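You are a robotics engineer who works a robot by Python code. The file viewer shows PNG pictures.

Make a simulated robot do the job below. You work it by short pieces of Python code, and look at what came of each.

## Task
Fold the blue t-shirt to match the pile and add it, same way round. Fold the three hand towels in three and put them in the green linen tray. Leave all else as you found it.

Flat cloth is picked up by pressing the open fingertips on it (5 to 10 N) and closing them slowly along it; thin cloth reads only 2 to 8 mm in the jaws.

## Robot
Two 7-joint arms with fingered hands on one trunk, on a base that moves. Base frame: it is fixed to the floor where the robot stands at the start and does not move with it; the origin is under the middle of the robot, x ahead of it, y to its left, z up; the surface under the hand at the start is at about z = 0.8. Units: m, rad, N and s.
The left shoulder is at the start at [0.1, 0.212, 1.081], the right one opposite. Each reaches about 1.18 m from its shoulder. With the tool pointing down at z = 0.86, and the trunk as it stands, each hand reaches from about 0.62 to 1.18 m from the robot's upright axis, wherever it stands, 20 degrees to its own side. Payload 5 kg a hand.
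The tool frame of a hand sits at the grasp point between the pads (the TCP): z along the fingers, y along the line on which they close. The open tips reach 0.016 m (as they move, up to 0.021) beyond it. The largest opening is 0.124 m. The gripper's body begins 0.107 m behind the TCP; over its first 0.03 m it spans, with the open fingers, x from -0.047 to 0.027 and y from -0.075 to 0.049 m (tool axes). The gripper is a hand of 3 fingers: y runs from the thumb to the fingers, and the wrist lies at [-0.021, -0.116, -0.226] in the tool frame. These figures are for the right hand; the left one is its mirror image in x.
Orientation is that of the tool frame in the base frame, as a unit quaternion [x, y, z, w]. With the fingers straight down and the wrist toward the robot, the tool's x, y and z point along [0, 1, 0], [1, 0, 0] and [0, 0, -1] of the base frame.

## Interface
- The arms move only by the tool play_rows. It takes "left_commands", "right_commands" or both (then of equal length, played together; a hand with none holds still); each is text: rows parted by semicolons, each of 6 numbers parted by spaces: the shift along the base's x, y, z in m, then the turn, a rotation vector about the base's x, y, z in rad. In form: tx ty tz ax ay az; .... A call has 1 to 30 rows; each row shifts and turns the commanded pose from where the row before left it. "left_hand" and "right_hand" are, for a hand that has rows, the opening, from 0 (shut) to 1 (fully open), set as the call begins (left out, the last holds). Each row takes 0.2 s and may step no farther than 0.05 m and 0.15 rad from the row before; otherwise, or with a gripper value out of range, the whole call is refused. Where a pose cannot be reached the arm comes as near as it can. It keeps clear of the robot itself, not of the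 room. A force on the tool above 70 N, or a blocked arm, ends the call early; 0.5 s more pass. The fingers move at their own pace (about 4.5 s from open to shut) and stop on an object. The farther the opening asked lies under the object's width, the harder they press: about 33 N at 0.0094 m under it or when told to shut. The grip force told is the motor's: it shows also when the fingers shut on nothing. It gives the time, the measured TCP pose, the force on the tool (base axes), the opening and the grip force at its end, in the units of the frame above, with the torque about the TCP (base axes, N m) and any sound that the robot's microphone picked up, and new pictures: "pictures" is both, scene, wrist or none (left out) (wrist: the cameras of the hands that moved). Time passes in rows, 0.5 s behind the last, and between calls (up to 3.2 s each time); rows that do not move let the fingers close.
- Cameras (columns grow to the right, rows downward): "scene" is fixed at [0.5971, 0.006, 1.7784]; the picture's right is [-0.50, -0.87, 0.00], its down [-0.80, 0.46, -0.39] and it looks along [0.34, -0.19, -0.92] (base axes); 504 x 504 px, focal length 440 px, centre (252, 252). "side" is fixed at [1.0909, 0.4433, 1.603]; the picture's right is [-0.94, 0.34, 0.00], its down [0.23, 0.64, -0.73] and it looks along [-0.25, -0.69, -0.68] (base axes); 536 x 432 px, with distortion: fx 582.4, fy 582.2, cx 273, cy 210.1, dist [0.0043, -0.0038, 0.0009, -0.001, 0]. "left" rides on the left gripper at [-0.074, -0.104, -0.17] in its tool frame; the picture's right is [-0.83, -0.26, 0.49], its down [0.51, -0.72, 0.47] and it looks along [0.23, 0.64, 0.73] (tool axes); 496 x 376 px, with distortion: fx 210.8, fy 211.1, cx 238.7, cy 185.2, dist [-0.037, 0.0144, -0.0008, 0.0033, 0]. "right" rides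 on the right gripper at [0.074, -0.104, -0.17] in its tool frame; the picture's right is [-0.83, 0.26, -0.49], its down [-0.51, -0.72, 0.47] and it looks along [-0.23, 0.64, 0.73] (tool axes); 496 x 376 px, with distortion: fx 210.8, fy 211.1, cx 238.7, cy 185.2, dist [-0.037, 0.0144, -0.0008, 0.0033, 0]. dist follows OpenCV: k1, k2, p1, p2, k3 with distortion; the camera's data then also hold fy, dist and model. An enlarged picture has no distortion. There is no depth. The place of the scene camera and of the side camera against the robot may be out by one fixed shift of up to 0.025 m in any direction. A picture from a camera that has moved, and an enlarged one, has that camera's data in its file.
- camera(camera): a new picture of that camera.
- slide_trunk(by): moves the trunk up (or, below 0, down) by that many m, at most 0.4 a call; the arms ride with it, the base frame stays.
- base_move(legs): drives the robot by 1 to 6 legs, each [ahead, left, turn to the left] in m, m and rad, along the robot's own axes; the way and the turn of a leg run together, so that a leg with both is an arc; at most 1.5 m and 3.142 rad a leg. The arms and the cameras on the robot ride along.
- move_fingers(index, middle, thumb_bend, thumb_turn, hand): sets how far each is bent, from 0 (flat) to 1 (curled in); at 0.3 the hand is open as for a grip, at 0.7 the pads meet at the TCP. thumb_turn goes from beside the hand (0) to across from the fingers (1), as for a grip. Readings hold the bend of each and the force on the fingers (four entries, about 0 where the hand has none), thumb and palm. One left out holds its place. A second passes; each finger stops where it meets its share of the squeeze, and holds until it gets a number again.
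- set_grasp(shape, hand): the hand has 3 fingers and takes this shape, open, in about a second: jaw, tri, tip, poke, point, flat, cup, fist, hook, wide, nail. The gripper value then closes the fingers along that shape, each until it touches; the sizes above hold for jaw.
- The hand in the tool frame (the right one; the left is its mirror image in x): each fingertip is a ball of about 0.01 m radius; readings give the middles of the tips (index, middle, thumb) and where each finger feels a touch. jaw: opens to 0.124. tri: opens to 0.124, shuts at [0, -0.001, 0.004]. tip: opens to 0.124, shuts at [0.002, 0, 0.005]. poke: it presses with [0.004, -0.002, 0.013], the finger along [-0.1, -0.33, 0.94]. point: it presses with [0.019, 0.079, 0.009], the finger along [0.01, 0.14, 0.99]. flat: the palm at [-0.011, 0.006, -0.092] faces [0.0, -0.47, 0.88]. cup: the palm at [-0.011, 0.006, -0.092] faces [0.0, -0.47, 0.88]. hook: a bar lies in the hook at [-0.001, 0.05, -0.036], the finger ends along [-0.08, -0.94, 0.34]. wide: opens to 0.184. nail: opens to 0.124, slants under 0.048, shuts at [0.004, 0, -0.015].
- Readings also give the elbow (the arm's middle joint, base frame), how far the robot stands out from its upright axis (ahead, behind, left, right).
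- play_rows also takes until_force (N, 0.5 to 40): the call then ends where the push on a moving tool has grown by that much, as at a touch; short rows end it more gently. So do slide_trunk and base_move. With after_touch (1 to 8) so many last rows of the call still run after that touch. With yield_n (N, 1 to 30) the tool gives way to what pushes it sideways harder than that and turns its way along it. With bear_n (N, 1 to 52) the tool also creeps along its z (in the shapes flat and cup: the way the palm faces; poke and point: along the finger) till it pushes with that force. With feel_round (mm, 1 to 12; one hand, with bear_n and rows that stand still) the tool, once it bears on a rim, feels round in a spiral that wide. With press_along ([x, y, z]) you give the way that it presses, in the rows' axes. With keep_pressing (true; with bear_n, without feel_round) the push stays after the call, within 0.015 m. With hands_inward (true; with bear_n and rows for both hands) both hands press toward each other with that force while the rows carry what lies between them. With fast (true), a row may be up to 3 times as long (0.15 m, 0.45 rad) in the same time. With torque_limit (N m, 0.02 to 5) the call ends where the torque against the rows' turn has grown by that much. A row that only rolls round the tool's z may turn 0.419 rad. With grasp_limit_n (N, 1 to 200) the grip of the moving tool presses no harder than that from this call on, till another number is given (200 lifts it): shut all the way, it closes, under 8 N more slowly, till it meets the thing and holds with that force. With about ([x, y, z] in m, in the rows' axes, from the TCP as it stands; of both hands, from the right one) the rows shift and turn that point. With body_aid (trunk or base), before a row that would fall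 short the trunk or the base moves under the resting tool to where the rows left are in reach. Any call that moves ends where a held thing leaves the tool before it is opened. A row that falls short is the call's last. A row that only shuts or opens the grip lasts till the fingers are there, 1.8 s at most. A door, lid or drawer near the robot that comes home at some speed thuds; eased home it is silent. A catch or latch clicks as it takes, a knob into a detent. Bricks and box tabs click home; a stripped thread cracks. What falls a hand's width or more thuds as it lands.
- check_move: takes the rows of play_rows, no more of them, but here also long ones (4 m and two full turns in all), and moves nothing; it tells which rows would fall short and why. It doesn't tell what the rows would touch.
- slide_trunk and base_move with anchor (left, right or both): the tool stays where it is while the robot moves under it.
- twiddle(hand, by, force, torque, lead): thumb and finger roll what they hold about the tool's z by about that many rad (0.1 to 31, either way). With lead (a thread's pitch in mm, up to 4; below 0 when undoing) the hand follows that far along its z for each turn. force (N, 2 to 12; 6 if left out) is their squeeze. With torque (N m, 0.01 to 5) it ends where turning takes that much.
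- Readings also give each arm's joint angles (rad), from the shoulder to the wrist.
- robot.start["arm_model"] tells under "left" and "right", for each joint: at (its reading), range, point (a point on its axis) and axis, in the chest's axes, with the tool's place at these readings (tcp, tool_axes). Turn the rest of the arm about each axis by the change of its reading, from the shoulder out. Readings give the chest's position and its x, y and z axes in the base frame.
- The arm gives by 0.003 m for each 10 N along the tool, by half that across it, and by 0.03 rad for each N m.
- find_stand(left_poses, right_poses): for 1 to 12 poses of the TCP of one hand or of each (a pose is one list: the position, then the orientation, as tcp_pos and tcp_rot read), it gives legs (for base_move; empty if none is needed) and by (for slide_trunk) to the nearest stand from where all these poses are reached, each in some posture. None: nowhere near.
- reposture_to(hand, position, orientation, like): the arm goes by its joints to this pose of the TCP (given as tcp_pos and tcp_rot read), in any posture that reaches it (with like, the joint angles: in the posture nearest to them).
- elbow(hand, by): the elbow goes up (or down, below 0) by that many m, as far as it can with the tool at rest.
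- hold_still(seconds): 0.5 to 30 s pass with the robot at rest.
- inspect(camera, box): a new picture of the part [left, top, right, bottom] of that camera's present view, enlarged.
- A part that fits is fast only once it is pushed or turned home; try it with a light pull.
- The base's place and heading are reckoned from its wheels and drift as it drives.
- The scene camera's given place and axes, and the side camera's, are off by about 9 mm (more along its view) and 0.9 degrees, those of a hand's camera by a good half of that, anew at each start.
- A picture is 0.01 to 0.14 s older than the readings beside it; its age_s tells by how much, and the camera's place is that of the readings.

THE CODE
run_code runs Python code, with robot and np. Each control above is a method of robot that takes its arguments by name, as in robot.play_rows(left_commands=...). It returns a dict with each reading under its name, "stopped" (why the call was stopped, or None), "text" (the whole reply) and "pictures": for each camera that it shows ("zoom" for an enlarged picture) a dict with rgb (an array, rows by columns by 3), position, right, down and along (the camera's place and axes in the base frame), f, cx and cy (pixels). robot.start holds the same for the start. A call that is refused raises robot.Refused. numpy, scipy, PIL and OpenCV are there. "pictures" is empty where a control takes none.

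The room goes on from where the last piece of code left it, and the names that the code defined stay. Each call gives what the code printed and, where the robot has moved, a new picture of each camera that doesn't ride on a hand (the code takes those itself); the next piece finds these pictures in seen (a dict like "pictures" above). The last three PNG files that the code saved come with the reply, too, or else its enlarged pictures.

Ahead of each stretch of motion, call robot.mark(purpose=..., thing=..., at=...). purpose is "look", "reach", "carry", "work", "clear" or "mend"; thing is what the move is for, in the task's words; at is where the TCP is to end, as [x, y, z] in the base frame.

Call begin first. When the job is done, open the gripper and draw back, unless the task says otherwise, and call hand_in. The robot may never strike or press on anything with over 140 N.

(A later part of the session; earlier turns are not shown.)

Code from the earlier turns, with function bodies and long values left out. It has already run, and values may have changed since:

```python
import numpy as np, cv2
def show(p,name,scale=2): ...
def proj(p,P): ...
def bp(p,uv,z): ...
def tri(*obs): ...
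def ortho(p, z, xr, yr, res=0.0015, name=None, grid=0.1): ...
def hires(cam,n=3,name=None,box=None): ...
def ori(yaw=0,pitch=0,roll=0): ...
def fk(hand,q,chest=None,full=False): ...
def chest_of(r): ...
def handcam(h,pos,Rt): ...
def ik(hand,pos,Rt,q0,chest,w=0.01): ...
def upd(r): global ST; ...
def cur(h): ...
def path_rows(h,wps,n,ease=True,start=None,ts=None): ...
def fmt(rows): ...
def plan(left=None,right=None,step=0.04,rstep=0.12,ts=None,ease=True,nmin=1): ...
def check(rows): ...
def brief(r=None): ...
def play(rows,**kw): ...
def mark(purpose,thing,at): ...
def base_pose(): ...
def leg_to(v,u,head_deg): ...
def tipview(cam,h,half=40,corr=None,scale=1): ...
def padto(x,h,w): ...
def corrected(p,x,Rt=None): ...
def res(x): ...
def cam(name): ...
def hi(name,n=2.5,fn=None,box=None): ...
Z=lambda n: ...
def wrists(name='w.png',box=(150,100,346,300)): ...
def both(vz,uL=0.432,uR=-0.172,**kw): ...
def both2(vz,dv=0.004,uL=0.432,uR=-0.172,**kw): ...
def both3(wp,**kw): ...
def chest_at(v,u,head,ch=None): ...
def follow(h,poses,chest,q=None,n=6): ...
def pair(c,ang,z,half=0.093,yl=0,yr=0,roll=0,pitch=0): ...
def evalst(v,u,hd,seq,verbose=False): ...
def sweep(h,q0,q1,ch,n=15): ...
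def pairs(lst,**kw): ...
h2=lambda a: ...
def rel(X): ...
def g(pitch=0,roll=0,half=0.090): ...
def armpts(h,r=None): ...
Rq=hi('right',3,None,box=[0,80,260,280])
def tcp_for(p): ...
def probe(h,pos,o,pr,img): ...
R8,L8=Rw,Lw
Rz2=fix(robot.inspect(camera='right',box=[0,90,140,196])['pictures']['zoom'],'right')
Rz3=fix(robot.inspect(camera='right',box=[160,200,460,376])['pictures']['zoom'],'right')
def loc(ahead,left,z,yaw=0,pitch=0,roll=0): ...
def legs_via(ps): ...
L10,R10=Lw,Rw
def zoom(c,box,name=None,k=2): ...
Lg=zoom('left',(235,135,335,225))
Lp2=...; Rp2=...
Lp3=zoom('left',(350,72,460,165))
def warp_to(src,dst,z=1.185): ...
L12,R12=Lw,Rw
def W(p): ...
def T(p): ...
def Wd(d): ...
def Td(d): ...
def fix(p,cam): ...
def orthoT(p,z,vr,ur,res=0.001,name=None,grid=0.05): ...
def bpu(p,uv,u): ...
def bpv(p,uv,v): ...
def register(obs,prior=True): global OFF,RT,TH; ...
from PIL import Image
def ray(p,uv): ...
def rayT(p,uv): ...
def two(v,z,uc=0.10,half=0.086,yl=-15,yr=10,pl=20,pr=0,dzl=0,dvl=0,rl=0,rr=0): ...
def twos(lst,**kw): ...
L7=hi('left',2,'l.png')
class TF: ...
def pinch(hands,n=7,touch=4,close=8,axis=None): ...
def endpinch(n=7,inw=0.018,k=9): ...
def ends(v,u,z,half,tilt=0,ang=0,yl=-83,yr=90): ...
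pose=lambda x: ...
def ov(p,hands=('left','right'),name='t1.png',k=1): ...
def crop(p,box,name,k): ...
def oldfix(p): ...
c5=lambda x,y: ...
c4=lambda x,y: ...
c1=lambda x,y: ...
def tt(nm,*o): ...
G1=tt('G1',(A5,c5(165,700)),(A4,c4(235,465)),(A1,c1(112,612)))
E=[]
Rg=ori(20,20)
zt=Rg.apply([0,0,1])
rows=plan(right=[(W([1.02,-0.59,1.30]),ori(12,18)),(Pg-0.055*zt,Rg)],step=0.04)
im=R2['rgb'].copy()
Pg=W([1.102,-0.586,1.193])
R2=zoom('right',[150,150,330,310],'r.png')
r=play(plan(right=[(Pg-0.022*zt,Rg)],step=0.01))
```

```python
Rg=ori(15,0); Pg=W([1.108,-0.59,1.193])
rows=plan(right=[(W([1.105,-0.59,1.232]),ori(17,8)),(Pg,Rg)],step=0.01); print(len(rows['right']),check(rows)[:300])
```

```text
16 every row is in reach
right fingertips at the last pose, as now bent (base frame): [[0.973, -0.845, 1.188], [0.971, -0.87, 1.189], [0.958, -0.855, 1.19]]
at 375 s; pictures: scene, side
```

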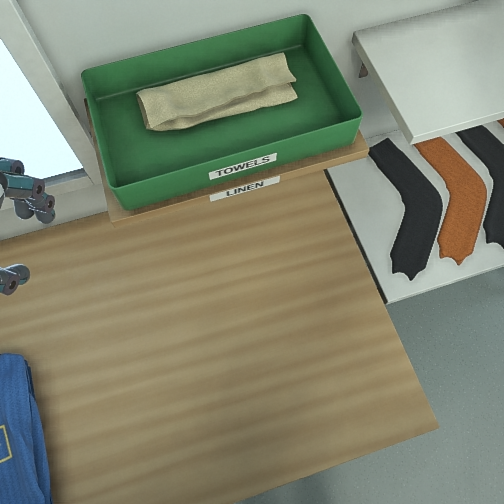

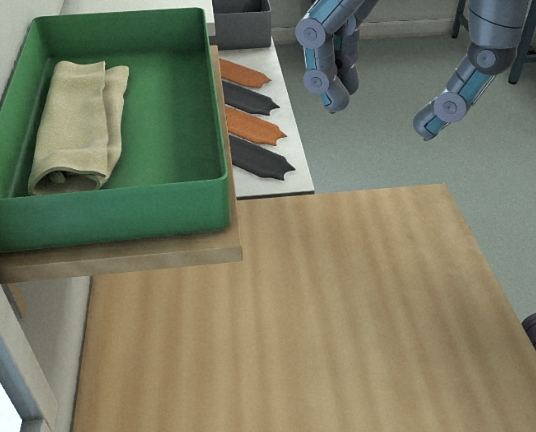

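```python
mark('mend','green hand towel',Pg)
rows=plan(right=[(W([1.105,-0.59,1.232]),ori(17,8)),(Pg,Rg)],step=0.015,ts=[0,0.6,1],nmin=10)
r=play(rows,right_hand=0.42)
for i in range(3):
    r=play({'right':Z(4 if i==0 else 2)},bear_n=7); 
    if r['right_ft_force'][2]>4.5: break
brief()
R4=zoom('right',[130,130,350,330],'r0.png')
r=play({'right':Z(8)},bear_n=7,right_hand=0); brief(); print(r['right_bend'])
R5=zoom('right',[130,130,350,330],'r.png')
d=np.clip(128+2*(cv2.GaussianBlur(R5['rgb'].astype(float),(0,0),1)-cv2.GaussianBlur(R4['rgb'].astype(float),(0,0),1)),0,255).astype(np.uint8)
Image.fromarray(d).resize((d.shape[1]*2,d.shape[0]*2)).save('d.png')
```

```text
t 379.6 stopped: None
  left T [0.8393 0.2995 1.3599] yaw,roll,-pitch [-30.    0.  -12.2] F [-0.6, 0.0, -0.7] w 0.0479 g 0.1 elbowT [0.47 0.69 1.32]
  right T [ 1.1058 -0.5884  1.1831] yaw,roll,-pitch [15.2  0.3  0.2] F [0.7, -2.1, 7.1] w 0.0521 g 0.1 elbowT [ 0.62 -0.43  1.34]
t 383.3 stopped: None
  left T [0.8389 0.3002 1.3597] yaw,roll,-pitch [-30.   -0.1 -12.4] F [0.0, -0.2, -0.1] w 0.0479 g 0.1 elbowT [0.47 0.69 1.32]
  right T [ 1.1061 -0.5871  1.1818] yaw,roll,-pitch [15.2  0.5 -0.2] F [-1.3, 1.9, 6.8] w 0.0 g 33.4 elbowT [ 0.62 -0.43  1.34]
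[0.71, 0.72, 0.72, 1.0]
at 383 s; pictures: scene, side, r0.png, r.png, d.png
```

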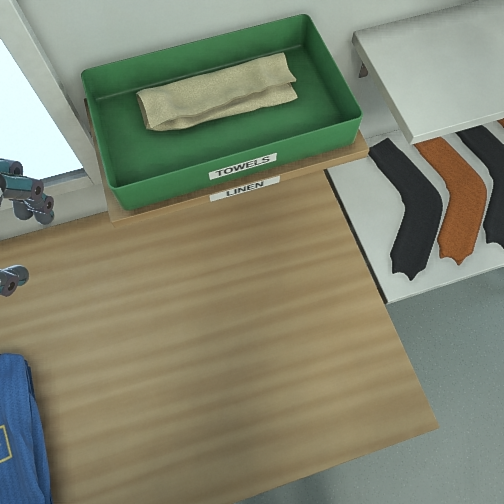

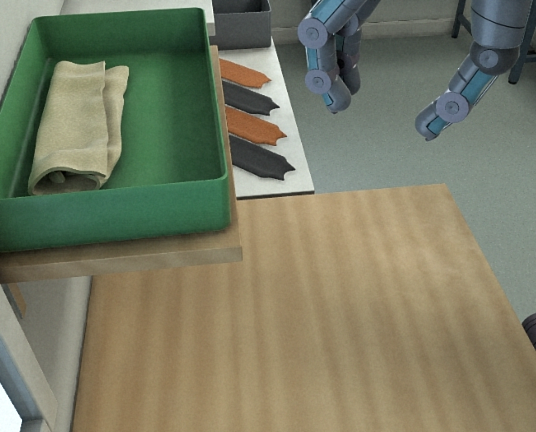

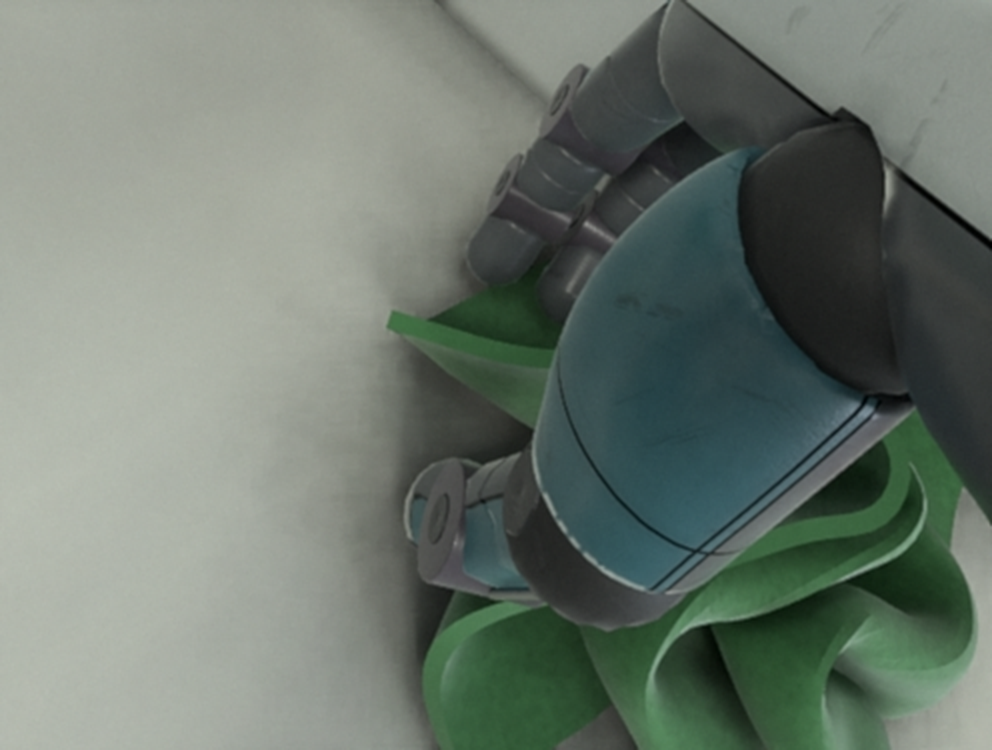

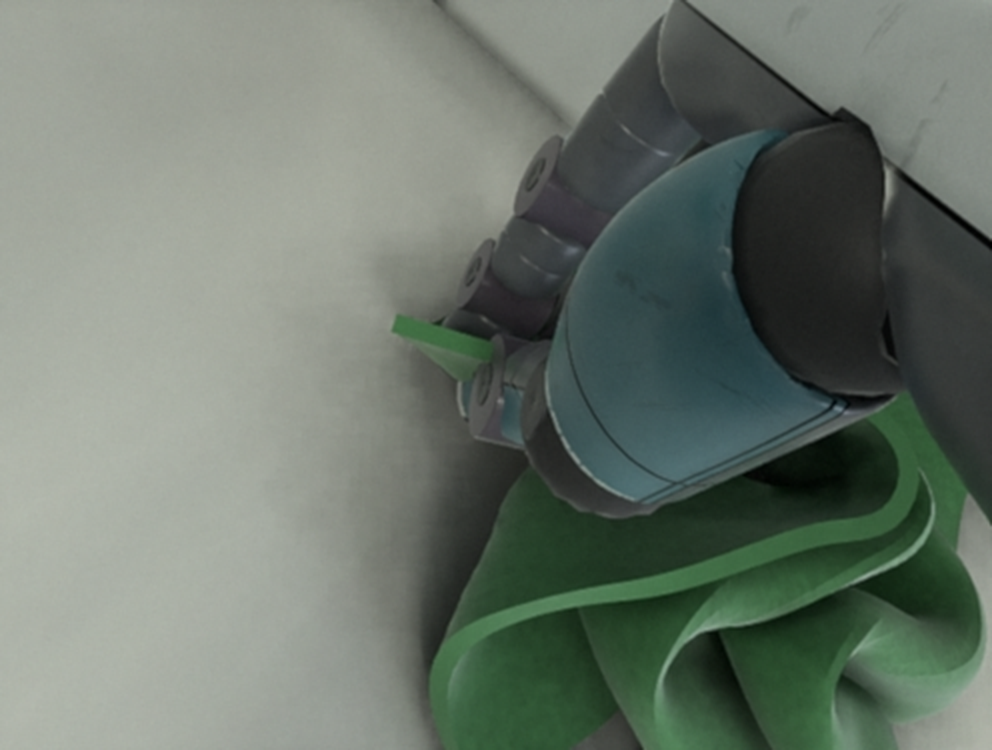

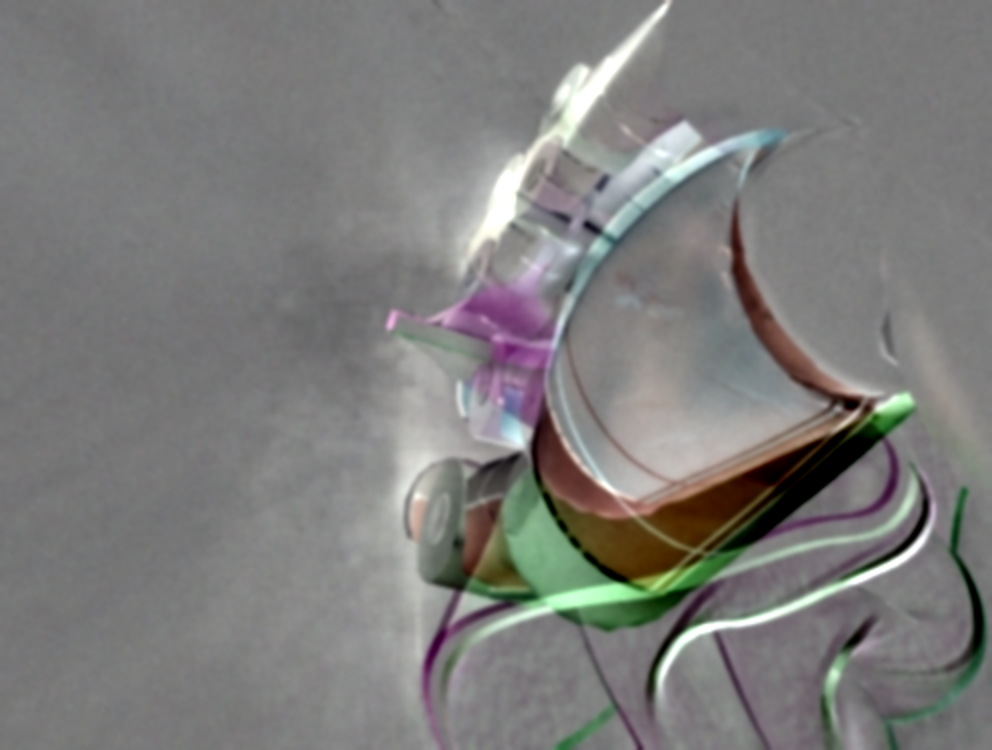

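```python
mark('carry','green hand towel',W([0.85,-0.4,1.52]))
r=play(plan(right=[(W([1.10,-0.59,1.222]),ori(15,4))],step=0.012)); brief(); print(r['right_bend'])
R6=zoom('right',[130,130,350,330],'r.png')
```

```text
t 384.8 stopped: None
  left T [0.8399 0.2995 1.3596] yaw,roll,-pitch [-30.   -0.1 -12.2] F [0.0, 0.0, -0.1] w 0.0479 g 0.1 elbowT [0.47 0.69 1.32]
  right T [ 1.1003 -0.5917  1.2184] yaw,roll,-pitch [14.8 -0.2 -3.6] F [0.0, -0.2, 0.0] w 0.0 g 18.3 elbowT [ 0.58 -0.47  1.35]
[0.71, 0.71, 0.69, 1.0]
at 385 s; pictures: scene, side, r.png
```

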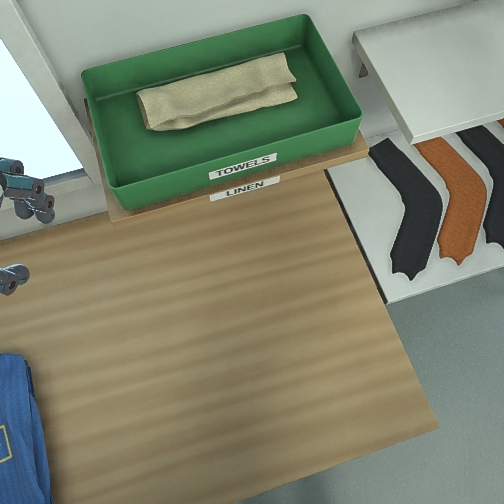

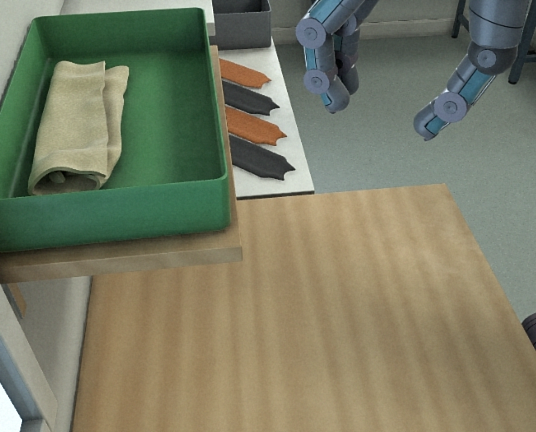

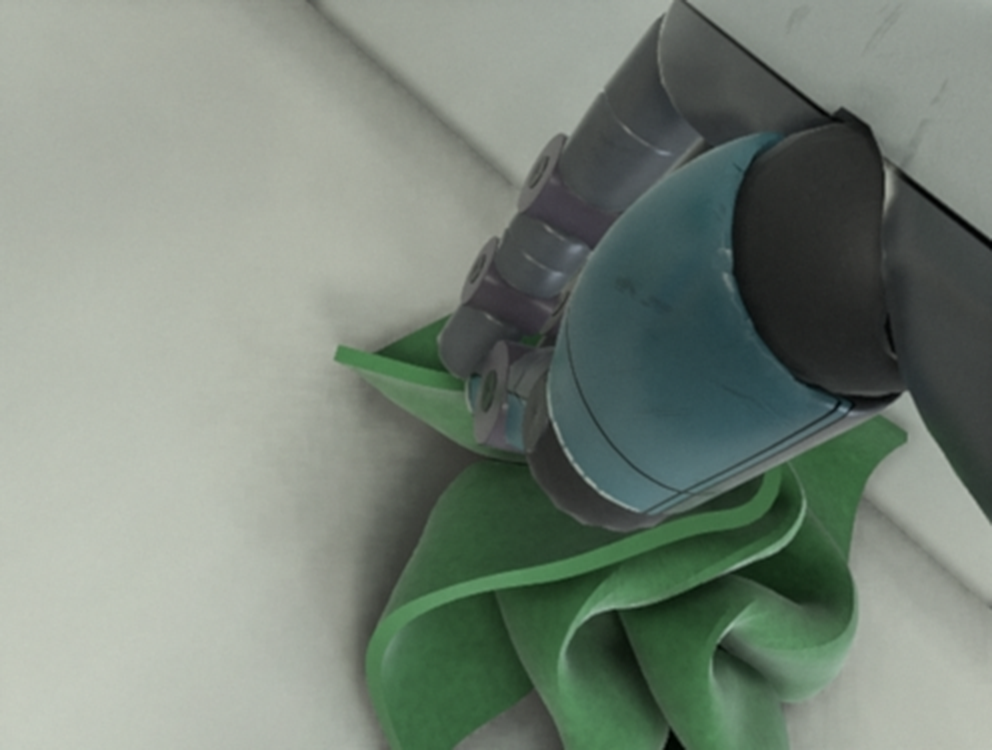

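```python
pics={}
def walk(n,o,d=0):
    if isinstance(o,dict):
        if 'rgb' in o and 'position' in o: pics[n]=o
        elif d<2:
            for k,v in list(o.items()): walk(f'{n}[{k!r}]',v,d+1)
    elif isinstance(o,(list,tuple)) and d<2 and len(o)<40:
        for i,v in enumerate(o): walk(f'{n}[{i}]',v,d+1)
for k,v in list(globals().items()):
    if k not in('pics','__builtins__'): walk(k,v)
seen_ids=set()
Xw=W([1.07,0.76,0.83])
for k,p in pics.items():
    if id(p['rgb']) in seen_ids: continue
    seen_ids.add(id(p['rgb']))
    uv=proj(p,Xw); dist=np.linalg.norm(Xw-p['position']); H_,W_=p['rgb'].shape[:2]
    vis=np.isfinite(uv).all() and 0<uv[0]<W_ and 0<uv[1]<H_
    print(k,p['rgb'].shape[:2],T(p['position']).round(2),Td(p['along']).round(2),round(p['f']),('WHITE',uv.round(0),round(p['f']/dist)) if vis else '')
```

```text
seen['scene'] (504, 504) [0.52 0.14 1.78] [ 0.37 -0.09 -0.92] 440 
seen['side'] (432, 536) [0.87 0.69 1.6 ] [-0.05 -0.73 -0.68] 582 
L['pictures']['left'] (376, 496) [0.46 0.29 1.14] [ 0.55  0.39 -0.74] 211 ('WHITE', array([160., 121.]), 253)
R['pictures']['right'] (376, 496) [ 0.56 -0.15  1.17] [ 0.68 -0.04 -0.73] 211 
S0 (504, 504) [0.52 0.14 1.78] [ 0.37 -0.09 -0.92] 440 
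D0 (432, 536) [0.87 0.69 1.6 ] [-0.05 -0.73 -0.68] 582 
z1 (375, 496) [0.58 0.12 0.98] [ 0.65  0.21 -0.73] 1108 
z2 (434, 536) [0.98 0.66 1.58] [-0.11 -0.73 -0.68] 4212 
z3['pictures']['zoom'] (375, 496) [ 0.56 -0.15  1.17] [ 0.68 -0.04 -0.73] 206 
SH0 (1260, 1260) [0.52 0.14 1.78] [ 0.37 -0.09 -0.92] 1099 
DH0 (1080, 1340) [0.87 0.69 1.6 ] [-0.05 -0.73 -0.68] 1456 
L1 (940, 1240) [ 0.6  -0.36  1.42] [ 0.87  0.24 -0.44] 527 ('WHITE', array([241., 879.]), 390)
SH1 (1260, 1260) [0.52 0.14 1.78] [ 0.37 -0.09 -0.92] 1099 
LH1 (690, 720) [0.5  0.48 1.23] [ 0.19  0.65 -0.73] 632 
L2 (940, 1240) [ 0.9  -0.17  1.38] [ 0.64  0.23 -0.73] 527 ('WHITE', array([201., 897.]), 482)
R2 (375, 496) [ 0.93 -0.57  1.32] [ 0.88  0.08 -0.46] 486 
L3 (940, 1240) [ 0.91 -0.41  1.38] [ 0.64  0.23 -0.73] 527 
R3 (375, 496) [ 0.93 -0.57  1.34] [ 0.88  0.07 -0.47] 486 
SH2 (1260, 1260) [0.52 0.14 1.78] [ 0.37 -0.09 -0.92] 1099 
za (504, 504) [0.52 0.15 1.77] [ 0.38 -0.09 -0.92] 2462 
zb (504, 504) [0.52 0.15 1.77] [ 0.38 -0.09 -0.92] 2462 
zc (434, 536) [0.87 0.69 1.58] [-0.05 -0.73 -0.68] 2525 
zd (375, 496) [ 0.53 -0.11  1.01] [ 0.66 -0.18 -0.73] 559 
ze (375, 496) [0.49 0.35 1.01] [ 0.62  0.28 -0.73] 558 
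known[0][1] (504, 504) [0.52 0.14 1.78] [ 0.37 -0.09 -0.92] 2462 
known[2][1] (504, 504) [0.52 0.14 1.78] [ 0.37 -0.09 -0.92] 2462 
known[4][1] (434, 536) [0.87 0.69 1.6 ] [-0.05 -0.73 -0.68] 2523 
S (504, 504) [0.59 0.14 1.77] [ 0.37 -0.11 -0.92] 739 
Lh (600, 918) [0.41 0.33 1.22] [ 0.58  0.28 -0.76] 632 
D (434, 536) [0.98 0.66 1.58] [-0.11 -0.73 -0.68] 1148 
Lz (375, 496) [ 0.6  -0.36  1.42] [ 0.87  0.24 -0.44] 646 
Sz (504, 504) [0.59 0.14 1.77] [ 0.37 -0.11 -0.92] 1385 
Lz2 (375, 496) [0.31 0.32 1.03] [ 0.81  0.17 -0.56] 389 
Rz (375, 496) [ 0.62 -0.12  1.21] [ 0.64  0.52 -0.57] 587 
L1c (376, 496) [0.5  0.48 1.23] [ 0.19  0.65 -0.73] 211 ('WHITE', array([346.,  55.]), 283)
L2c (376, 496) [0.58 0.47 1.23] [ 0.32  0.6  -0.73] 211 ('WHITE', array([288.,  94.]), 305)
Lw (376, 496) [ 0.6  -0.36  1.42] [ 0.87  0.24 -0.44] 211 ('WHITE', array([101., 347.]), 156)
Rw (376, 496) [ 0.6  -0.71  1.42] [ 0.87 -0.22 -0.43] 211 
L5 (940, 1240) [ 0.66 -0.43  1.62] [ 0.92  0.22 -0.32] 527 
R5 (375, 496) [ 0.99 -0.55  1.35] [ 0.68 -0.05 -0.73] 387 
L6 (752, 992) [0.46 0.17 1.62] [ 0.92  0.22 -0.32] 422 ('WHITE', array([454., 671.]), 363)
R6 (375, 496) [ 0.97 -0.55  1.38] [ 0.72 -0.05 -0.69] 387 
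Lq (720, 780) [0.38 0.64 1.18] [ 0.68  0.33 -0.65] 632 ('WHITE', array([88., 29.]), 811)
Rq (600, 780) [0.39 0.48 1.21] [ 0.73  0.15 -0.67] 632 ('WHITE', array([746., 120.]), 766)
Lflat (376, 496) [0.43 0.63 1.14] [ 0.73  0.39 -0.57] 211 ('WHITE', array([257., 124.]), 293)
Rjaw (376, 496) [0.39 0.48 1.21] [ 0.73  0.15 -0.67] 211 ('WHITE', array([249., 120.]), 255)
R7 (752, 992) [0.44 0.07 1.24] [ 0.67 -0.12 -0.73] 422 
R8 (376, 496) [ 0.49 -0.3   1.4 ] [ 0.31 -0.93 -0.18] 211 
L8 (376, 496) [0.42 0.46 1.28] [-0.33  0.63 -0.7 ] 211 
Dx2 (540, 670) [0.87 0.69 1.58] [-0.05 -0.73 -0.68] 1456 
R9 (752, 992) [ 0.65 -0.14  1.47] [ 0.42  0.64 -0.64] 422 ('WHITE', array([503., 303.]), 356)
Rz2 (375, 496) [-0.09 -0.64  1.4 ] [-0.67 -0.72 -0.19] 709 
Rz3 (375, 496) [-0.09 -0.64  1.4 ] [-0.67 -0.72 -0.19] 342 
L10 (376, 496) [ 0.44 -1.64  1.32] [ 0.45 -0.65 -0.61] 211 
R10 (376, 496) [ 0.09 -1.68  1.32] [-0.27 -0.75 -0.61] 211 
L11 (376, 496) [ 0.65 -0.65  1.48] [ 0.86  0.27 -0.44] 211 ('WHITE', array([ 77., 367.]), 131)
R11 (376, 496) [ 0.66 -0.99  1.48] [ 0.88 -0.19 -0.44] 211 
Lg (375, 496) [ 0.65 -0.65  1.48] [ 0.86  0.27 -0.44] 875 
Rp2 (375, 496) [ 0.92 -0.86  1.38] [ 0.77 -0.18 -0.61] 432 
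Lp2 (375, 496) [ 0.65 -0.64  1.48] [ 0.86  0.27 -0.44] 741 
Lp3 (375, 496) [ 0.65 -0.64  1.48] [ 0.86  0.27 -0.44] 837 
L12 (376, 496) [-0.13 -0.31  1.26] [-0.36  0.76 -0.54] 211 
R12 (376, 496) [ 0.21 -0.37  1.26] [ 0.31  0.78 -0.54] 211 ('WHITE', array([321., 179.]), 142)
Sb (500, 310) [0.52 0.15 1.77] [ 0.38 -0.09 -0.92] 1099 
S1 (1260, 1260) [0.59 0.13 1.77] [ 0.37 -0.11 -0.92] 1099 
S2 (1260, 1260) [0.59 0.13 1.77] [ 0.37 -0.11 -0.92] 1099 
obs[0][0] (434, 536) [0.98 0.66 1.58] [-0.11 -0.73 -0.68] 1148 
obs[1][0] (1008, 1008) [0.59 0.14 1.77] [ 0.37 -0.11 -0.92] 879 
L4 (940, 1240) [ 0.9  -0.42  1.35] [ 0.64  0.23 -0.73] 527 
R1 (940, 1240) [ 0.79 -0.47  1.47] [ 0.75 -0.3  -0.59] 527 
S3 (1008, 1008) [0.59 0.14 1.77] [ 0.37 -0.11 -0.92] 879 
D3 (864, 1072) [0.98 0.66 1.58] [-0.11 -0.73 -0.68] 1165 
S4 (1008, 1008) [0.59 0.14 1.77] [ 0.37 -0.11 -0.92] 879 
D4 (864, 1072) [0.98 0.66 1.58] [-0.11 -0.73 -0.68] 1165 
R4 (375, 496) [ 0.99 -0.55  1.35] [ 0.68 -0.05 -0.73] 387 
Dz (434, 536) [1.08 0.61 1.57] [-0.16 -0.72 -0.67] 1403 
L7 (752, 992) [0.38 0.15 1.18] [ 0.91  0.   -0.41] 422 ('WHITE', array([227., 585.]), 428)
D6 (434, 536) [0.98 0.66 1.58] [-0.11 -0.73 -0.68] 1148 
D7 (434, 536) [0.98 0.66 1.58] [-0.11 -0.73 -0.68] 1263 
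D8 (434, 536) [0.98 0.66 1.58] [-0.11 -0.73 -0.68] 936 
S9 (1260, 1260) [0.59 0.14 1.77] [ 0.37 -0.11 -0.92] 1099 
D9 (864, 1072) [0.98 0.66 1.58] [-0.11 -0.73 -0.68] 1165 
L9 (752, 992) [0.53 0.27 0.99] [ 0.26 -0.63 -0.73] 422 
D9z (434, 536) [0.98 0.66 1.58] [-0.11 -0.73 -0.68] 1405
at 385 s; pictures: none, as the robot has not moved
```

```python
show(Rq,'a.png',2)
crop(L7,(100,540,330,710),'b.png',4)
Lx=cam('left'); show(Lx,'l.png',2)
```

```text
at 385 s; pictures: a.png, b.png, l.png
```

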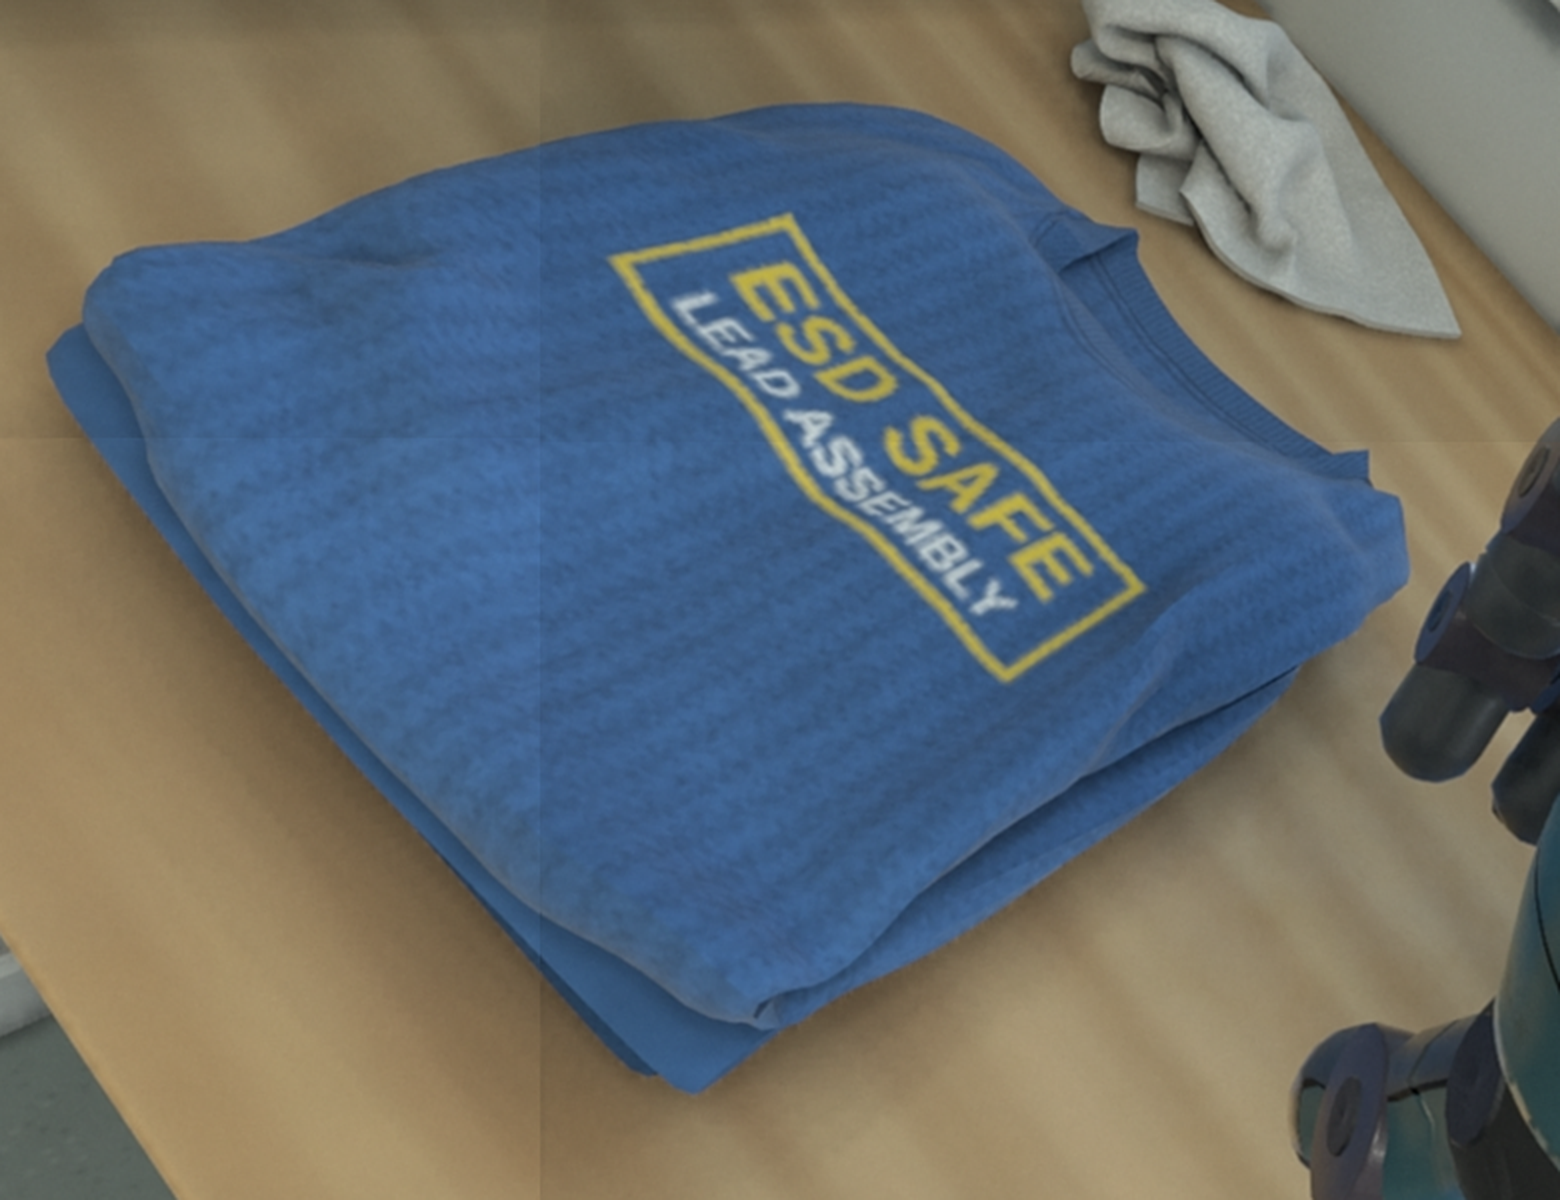

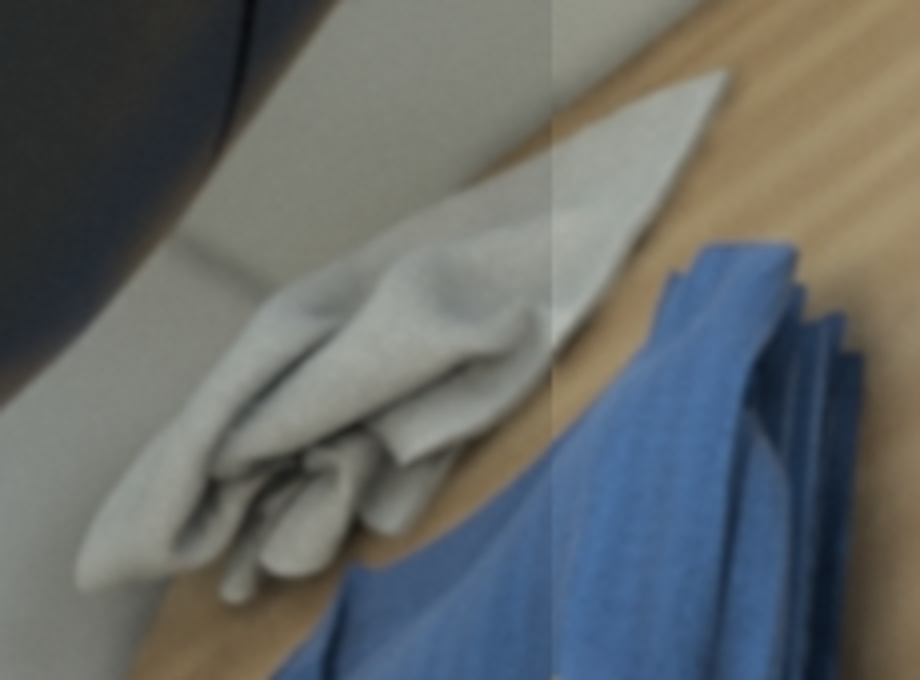

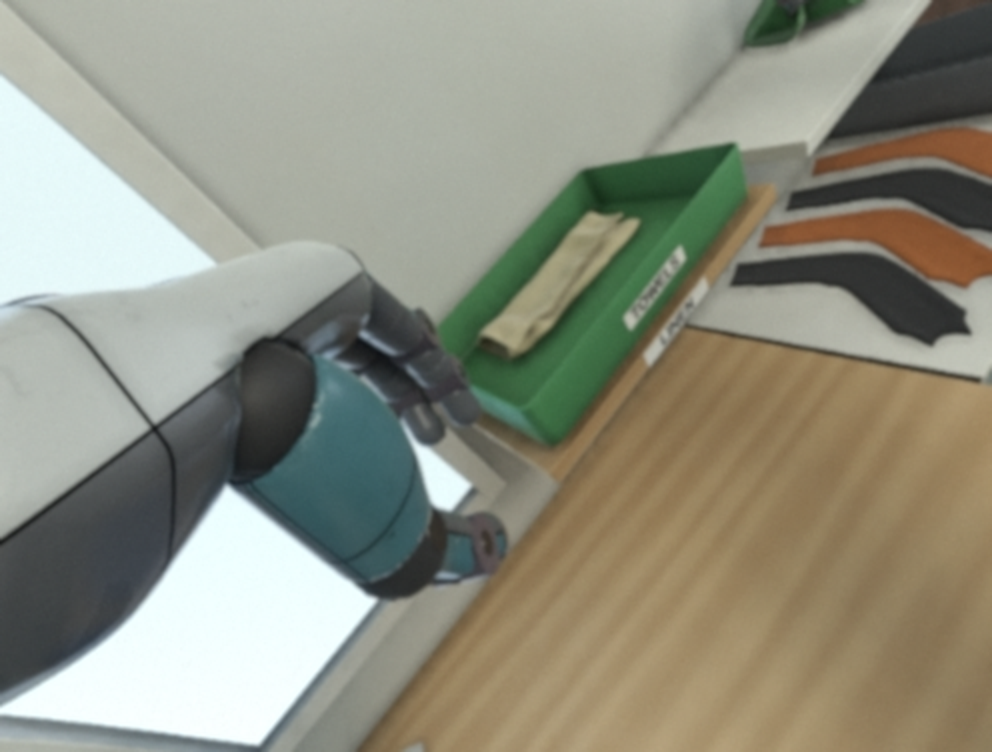

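```python
def tile(ps,name,cols=2,k=1.6):
    ims=[np.array(Image.fromarray(p['rgb']).resize((int(496*k),int(376*k)),Image.BICUBIC)) for p in ps]
    while len(ims)%cols: ims.append(np.zeros_like(ims[0]))
    Image.fromarray(np.vstack([np.hstack(ims[i:i+cols]) for i in range(0,len(ims),cols)])).save(name)
tile([R8,L8,Rz2,Rz3],'a.png')
tile([L10,R10,L12,R12],'b.png')
tile([Lg,Rp2,Lp2,Lp3],'c.png')
```

```text
at 385 s; pictures: a.png, b.png, c.png
```

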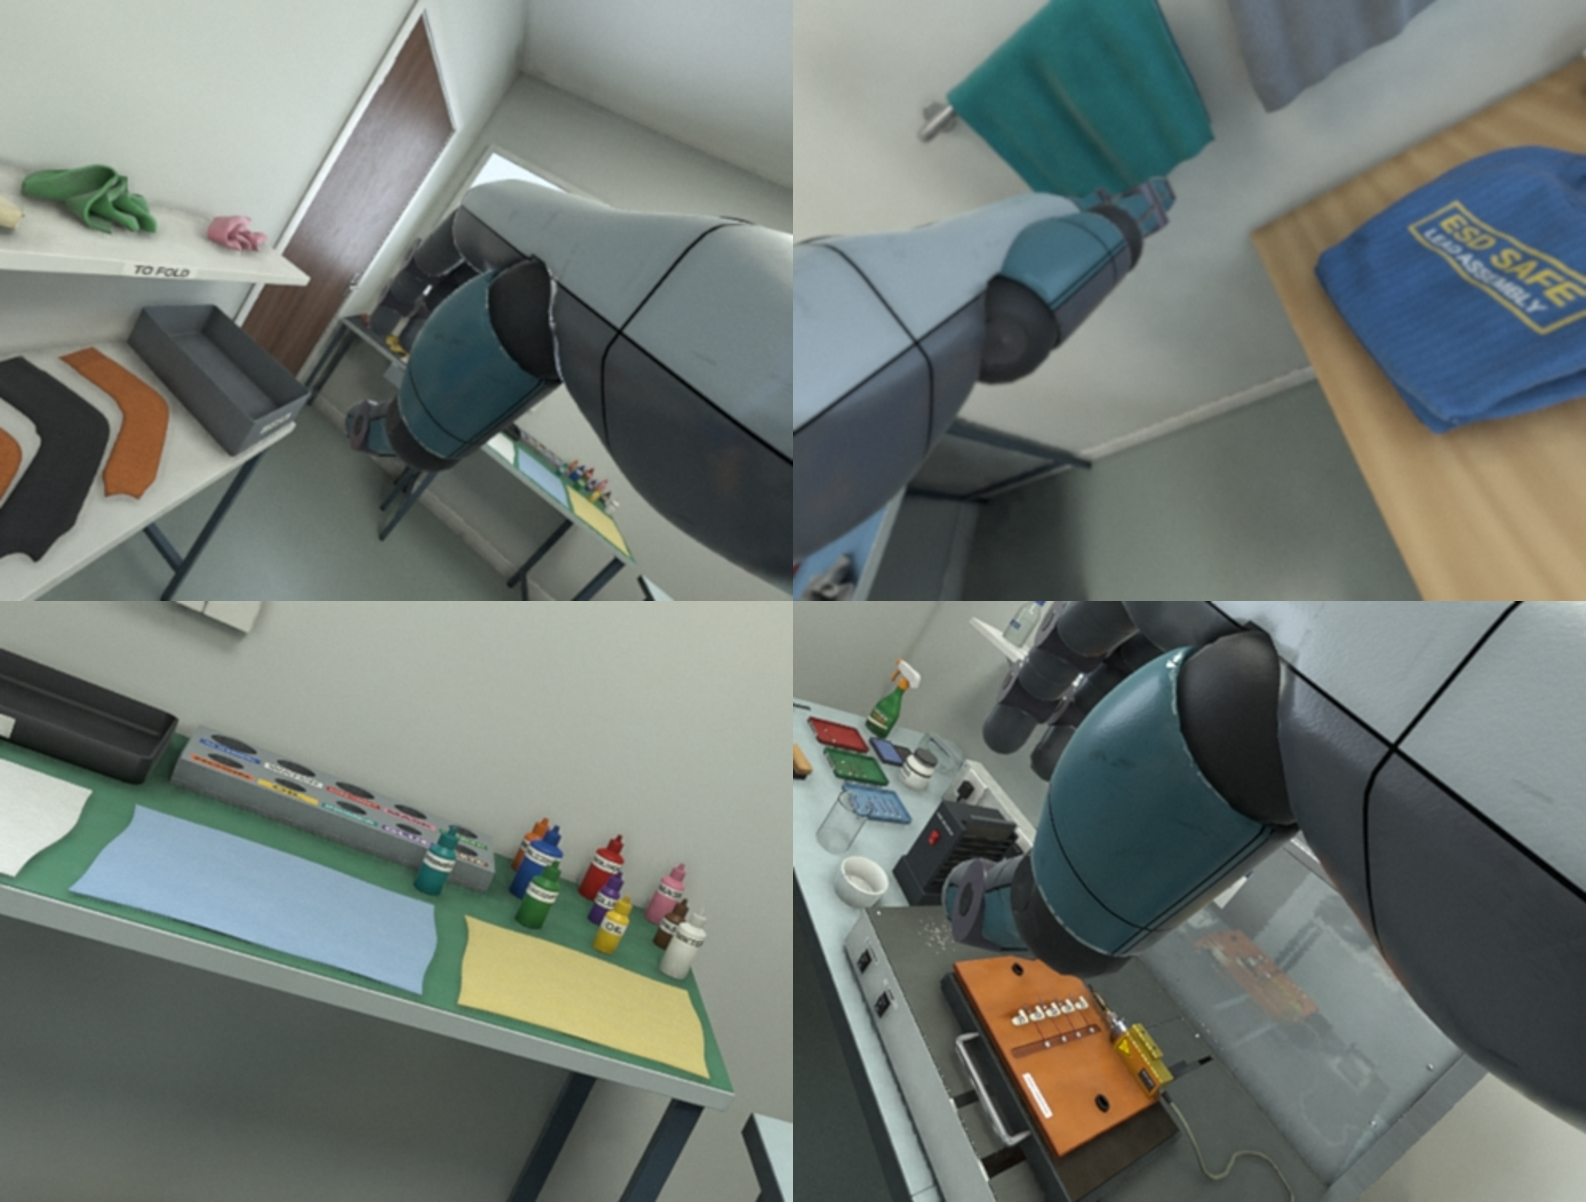

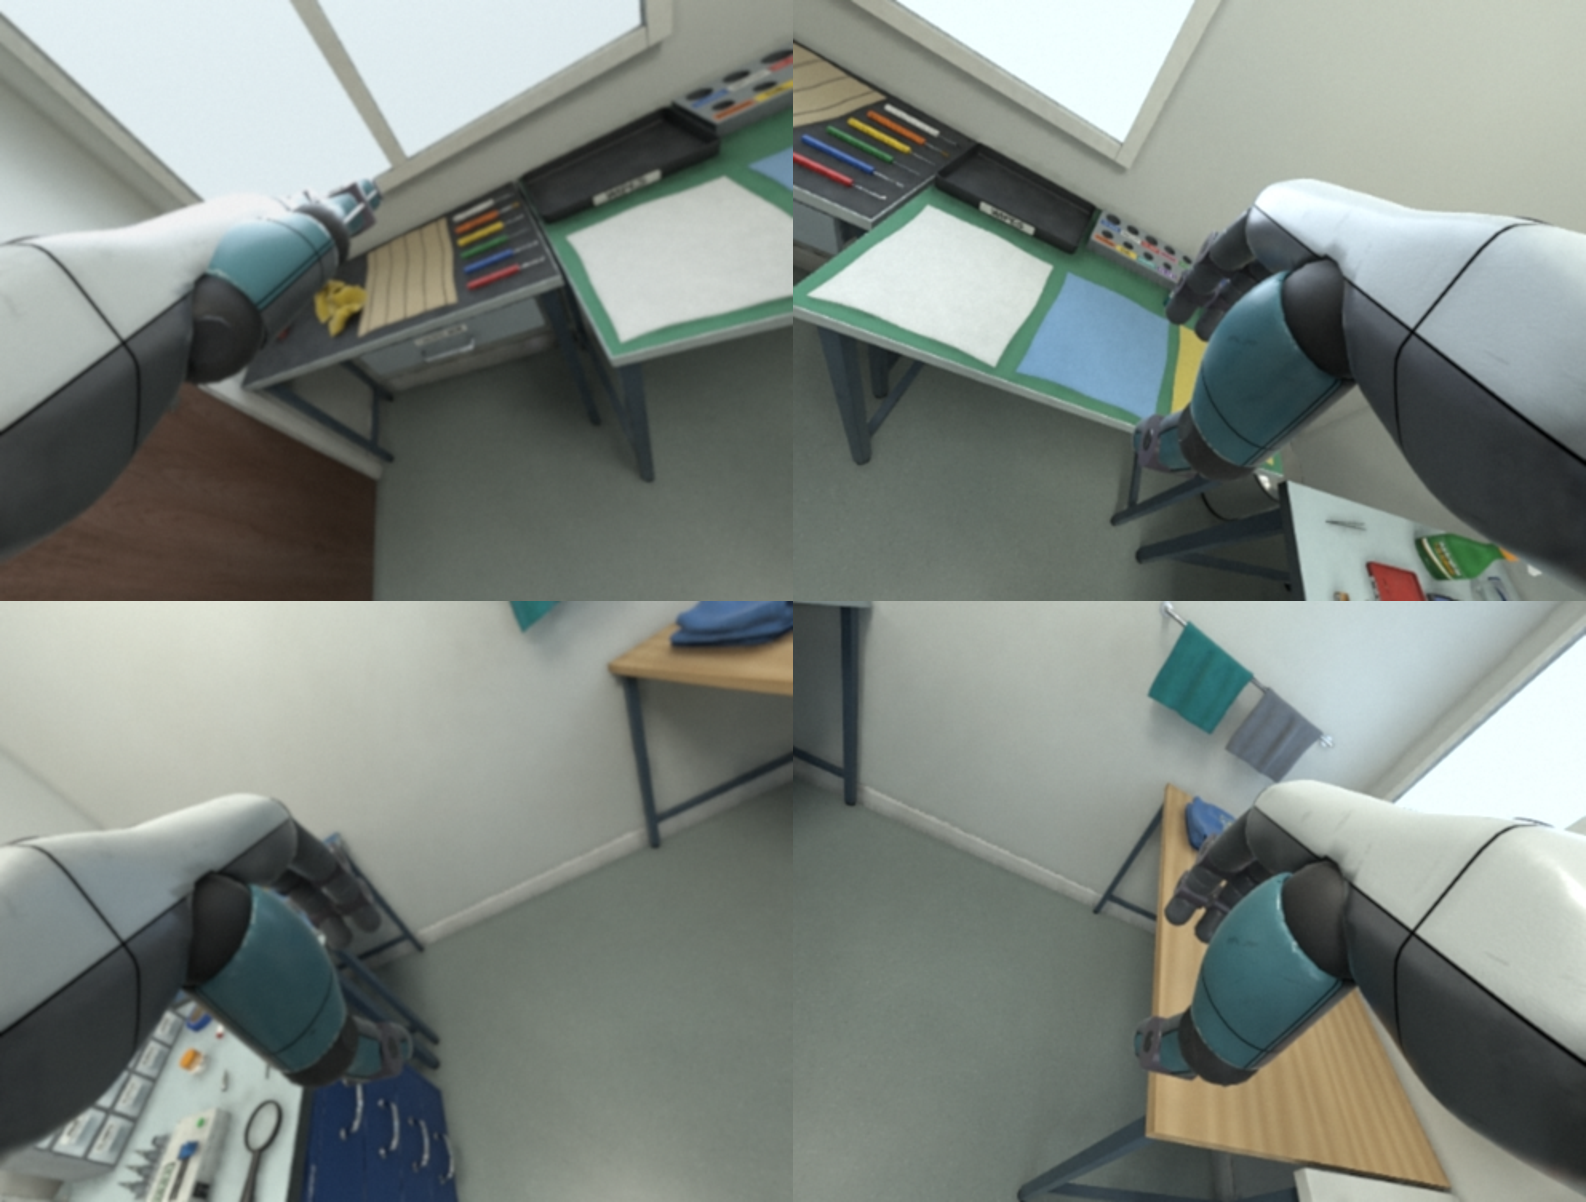

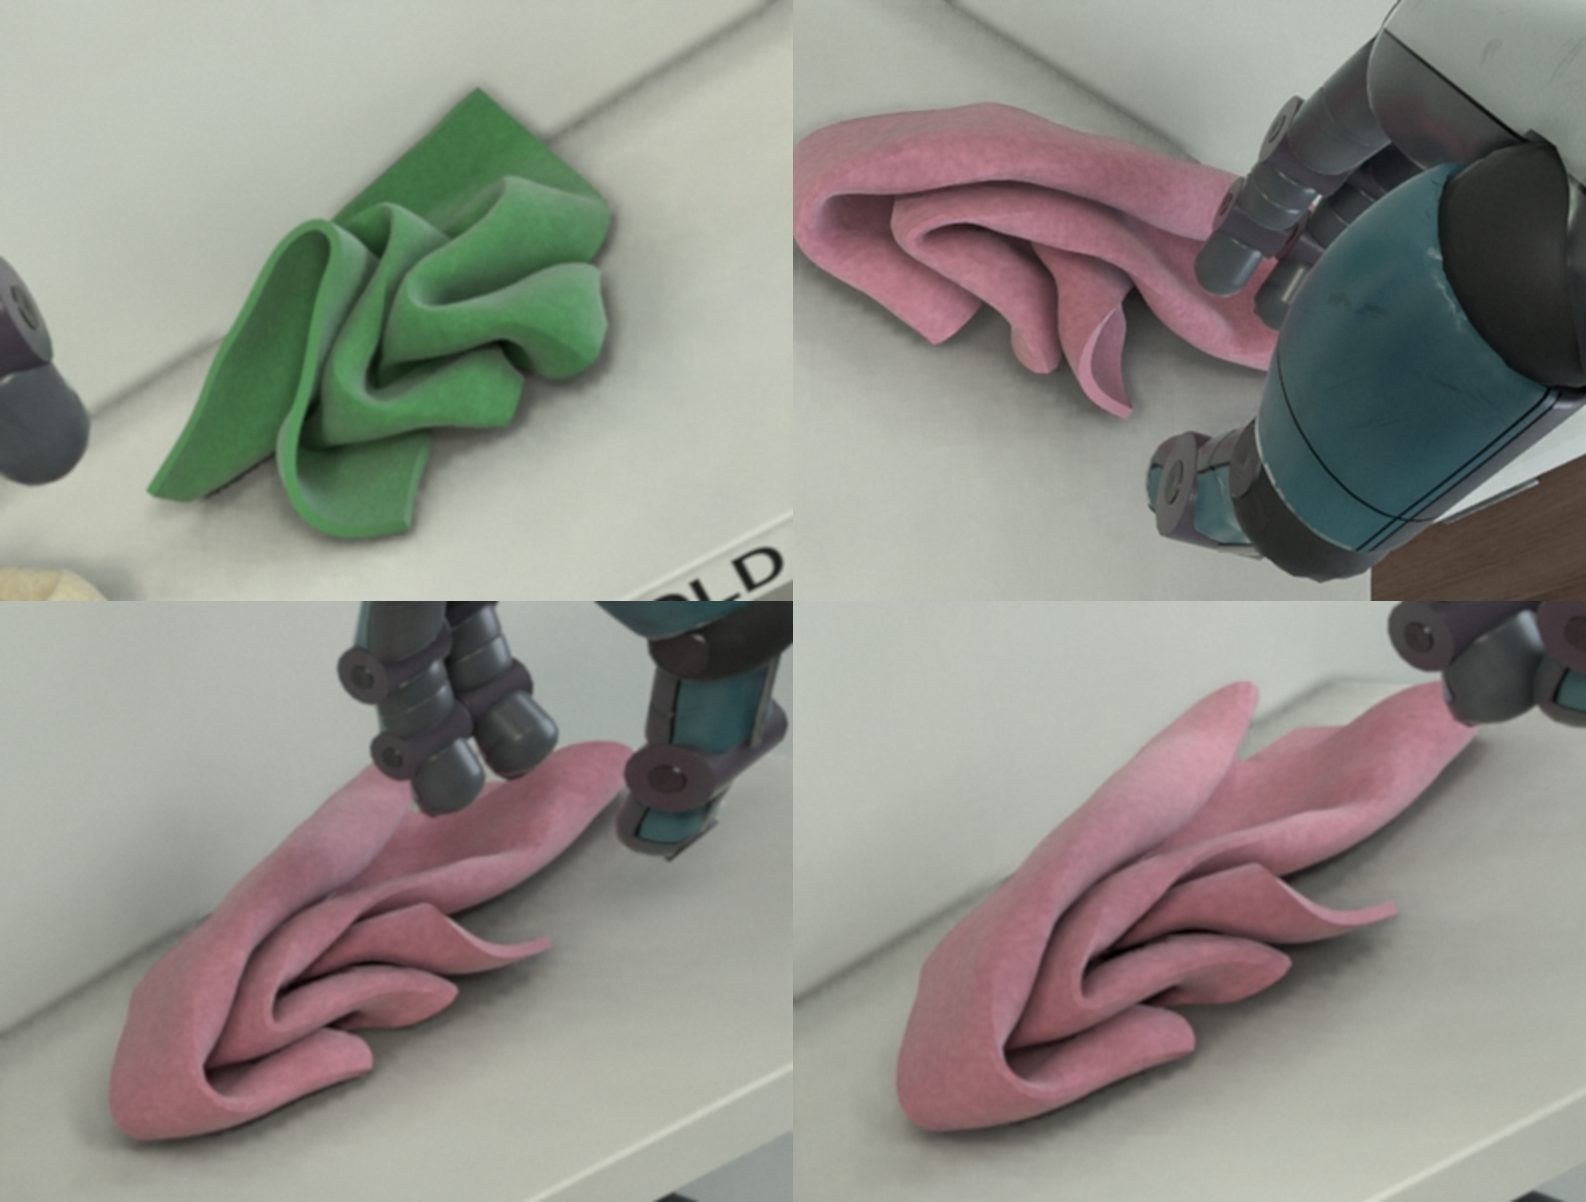

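```python
Rp=[(W([1.07,-0.585,1.29]),ori(12,10)),(W([0.9,-0.42,1.35]),ori(6,18)),(W([0.76,-0.22,1.35]),ori(0,15))]
Lp=[(W([0.85,0.27,1.36]),ori(-20,12)),(W([0.88,0.22,1.35]),ori(-5,12)),(W([0.90,0.19,1.34]),ori(5,14))]
rows=plan(left=Lp,right=Rp,step=0.045,ts=[0,0.2,0.62,1]); print(len(rows['left']),check(rows)[:300])
mark('mend','green hand towel',W([0.90,-0.47,1.34]))
r=play(rows,right_hand=0.38,left_hand=0.38); brief()
legs=legs_via([(0.17,-0.62,0)]); print(legs)
r=upd(robot.base_move(legs=legs)); brief(); print(base_pose())
L1=hi('left',2.5,'l.png'); R1=hi('right',2.5,'r.png')
```

```text
18 every row is in reach
left fingertips at the last pose, as now bent (base frame): [[1.011, -0.061, 1.343], [1.015, -0.039, 1.343], [0.948, -0.041, 1.329]]
right fingertips at the last pose, as now bent (base frame): [[0.74, -0.401, 1.347], [0.733, -0.421, 1.348], [0.729, -0.407, 1.349]]
t 389.0 stopped: None
  left T [0.8998 0.1895 1.3398] yaw,roll,-pitch [  5.2  -0.1 -14. ] F [-0.2, -0.3, 0.2] w 0.0479 g 0.0 elbowT [0.59 0.58 1.36]
  right T [ 0.7608 -0.2206  1.3502] yaw,roll,-pitch [ -0.3  -0.  -15.1] F [-0.2, -0.1, -0.2] w 0.049 g 0.2 elbowT [ 0.38 -0.6   1.38]
[[-0.006990032211656279, -0.6809946404629371, -0.014019020382210812]]
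t 395.6 stopped: None
  left T [ 0.9002 -0.5195  1.3398] yaw,roll,-pitch [  3.2  -0.1 -13.9] F [-0.6, 0.0, 0.0] w 0.0479 g 0.1 elbowT [ 0.6  -0.12  1.36]
  right T [ 0.7458 -0.9245  1.3503] yaw,roll,-pitch [ -2.2   0.  -15.1] F [0.0, 0.2, 0.1] w 0.049 g 0.1 elbowT [ 0.35 -1.29  1.38]
(array([ 0.1625, -0.6256]), np.float64(-1.660487818253981))
at 396 s; pictures: scene, side, l.png, r.png
```

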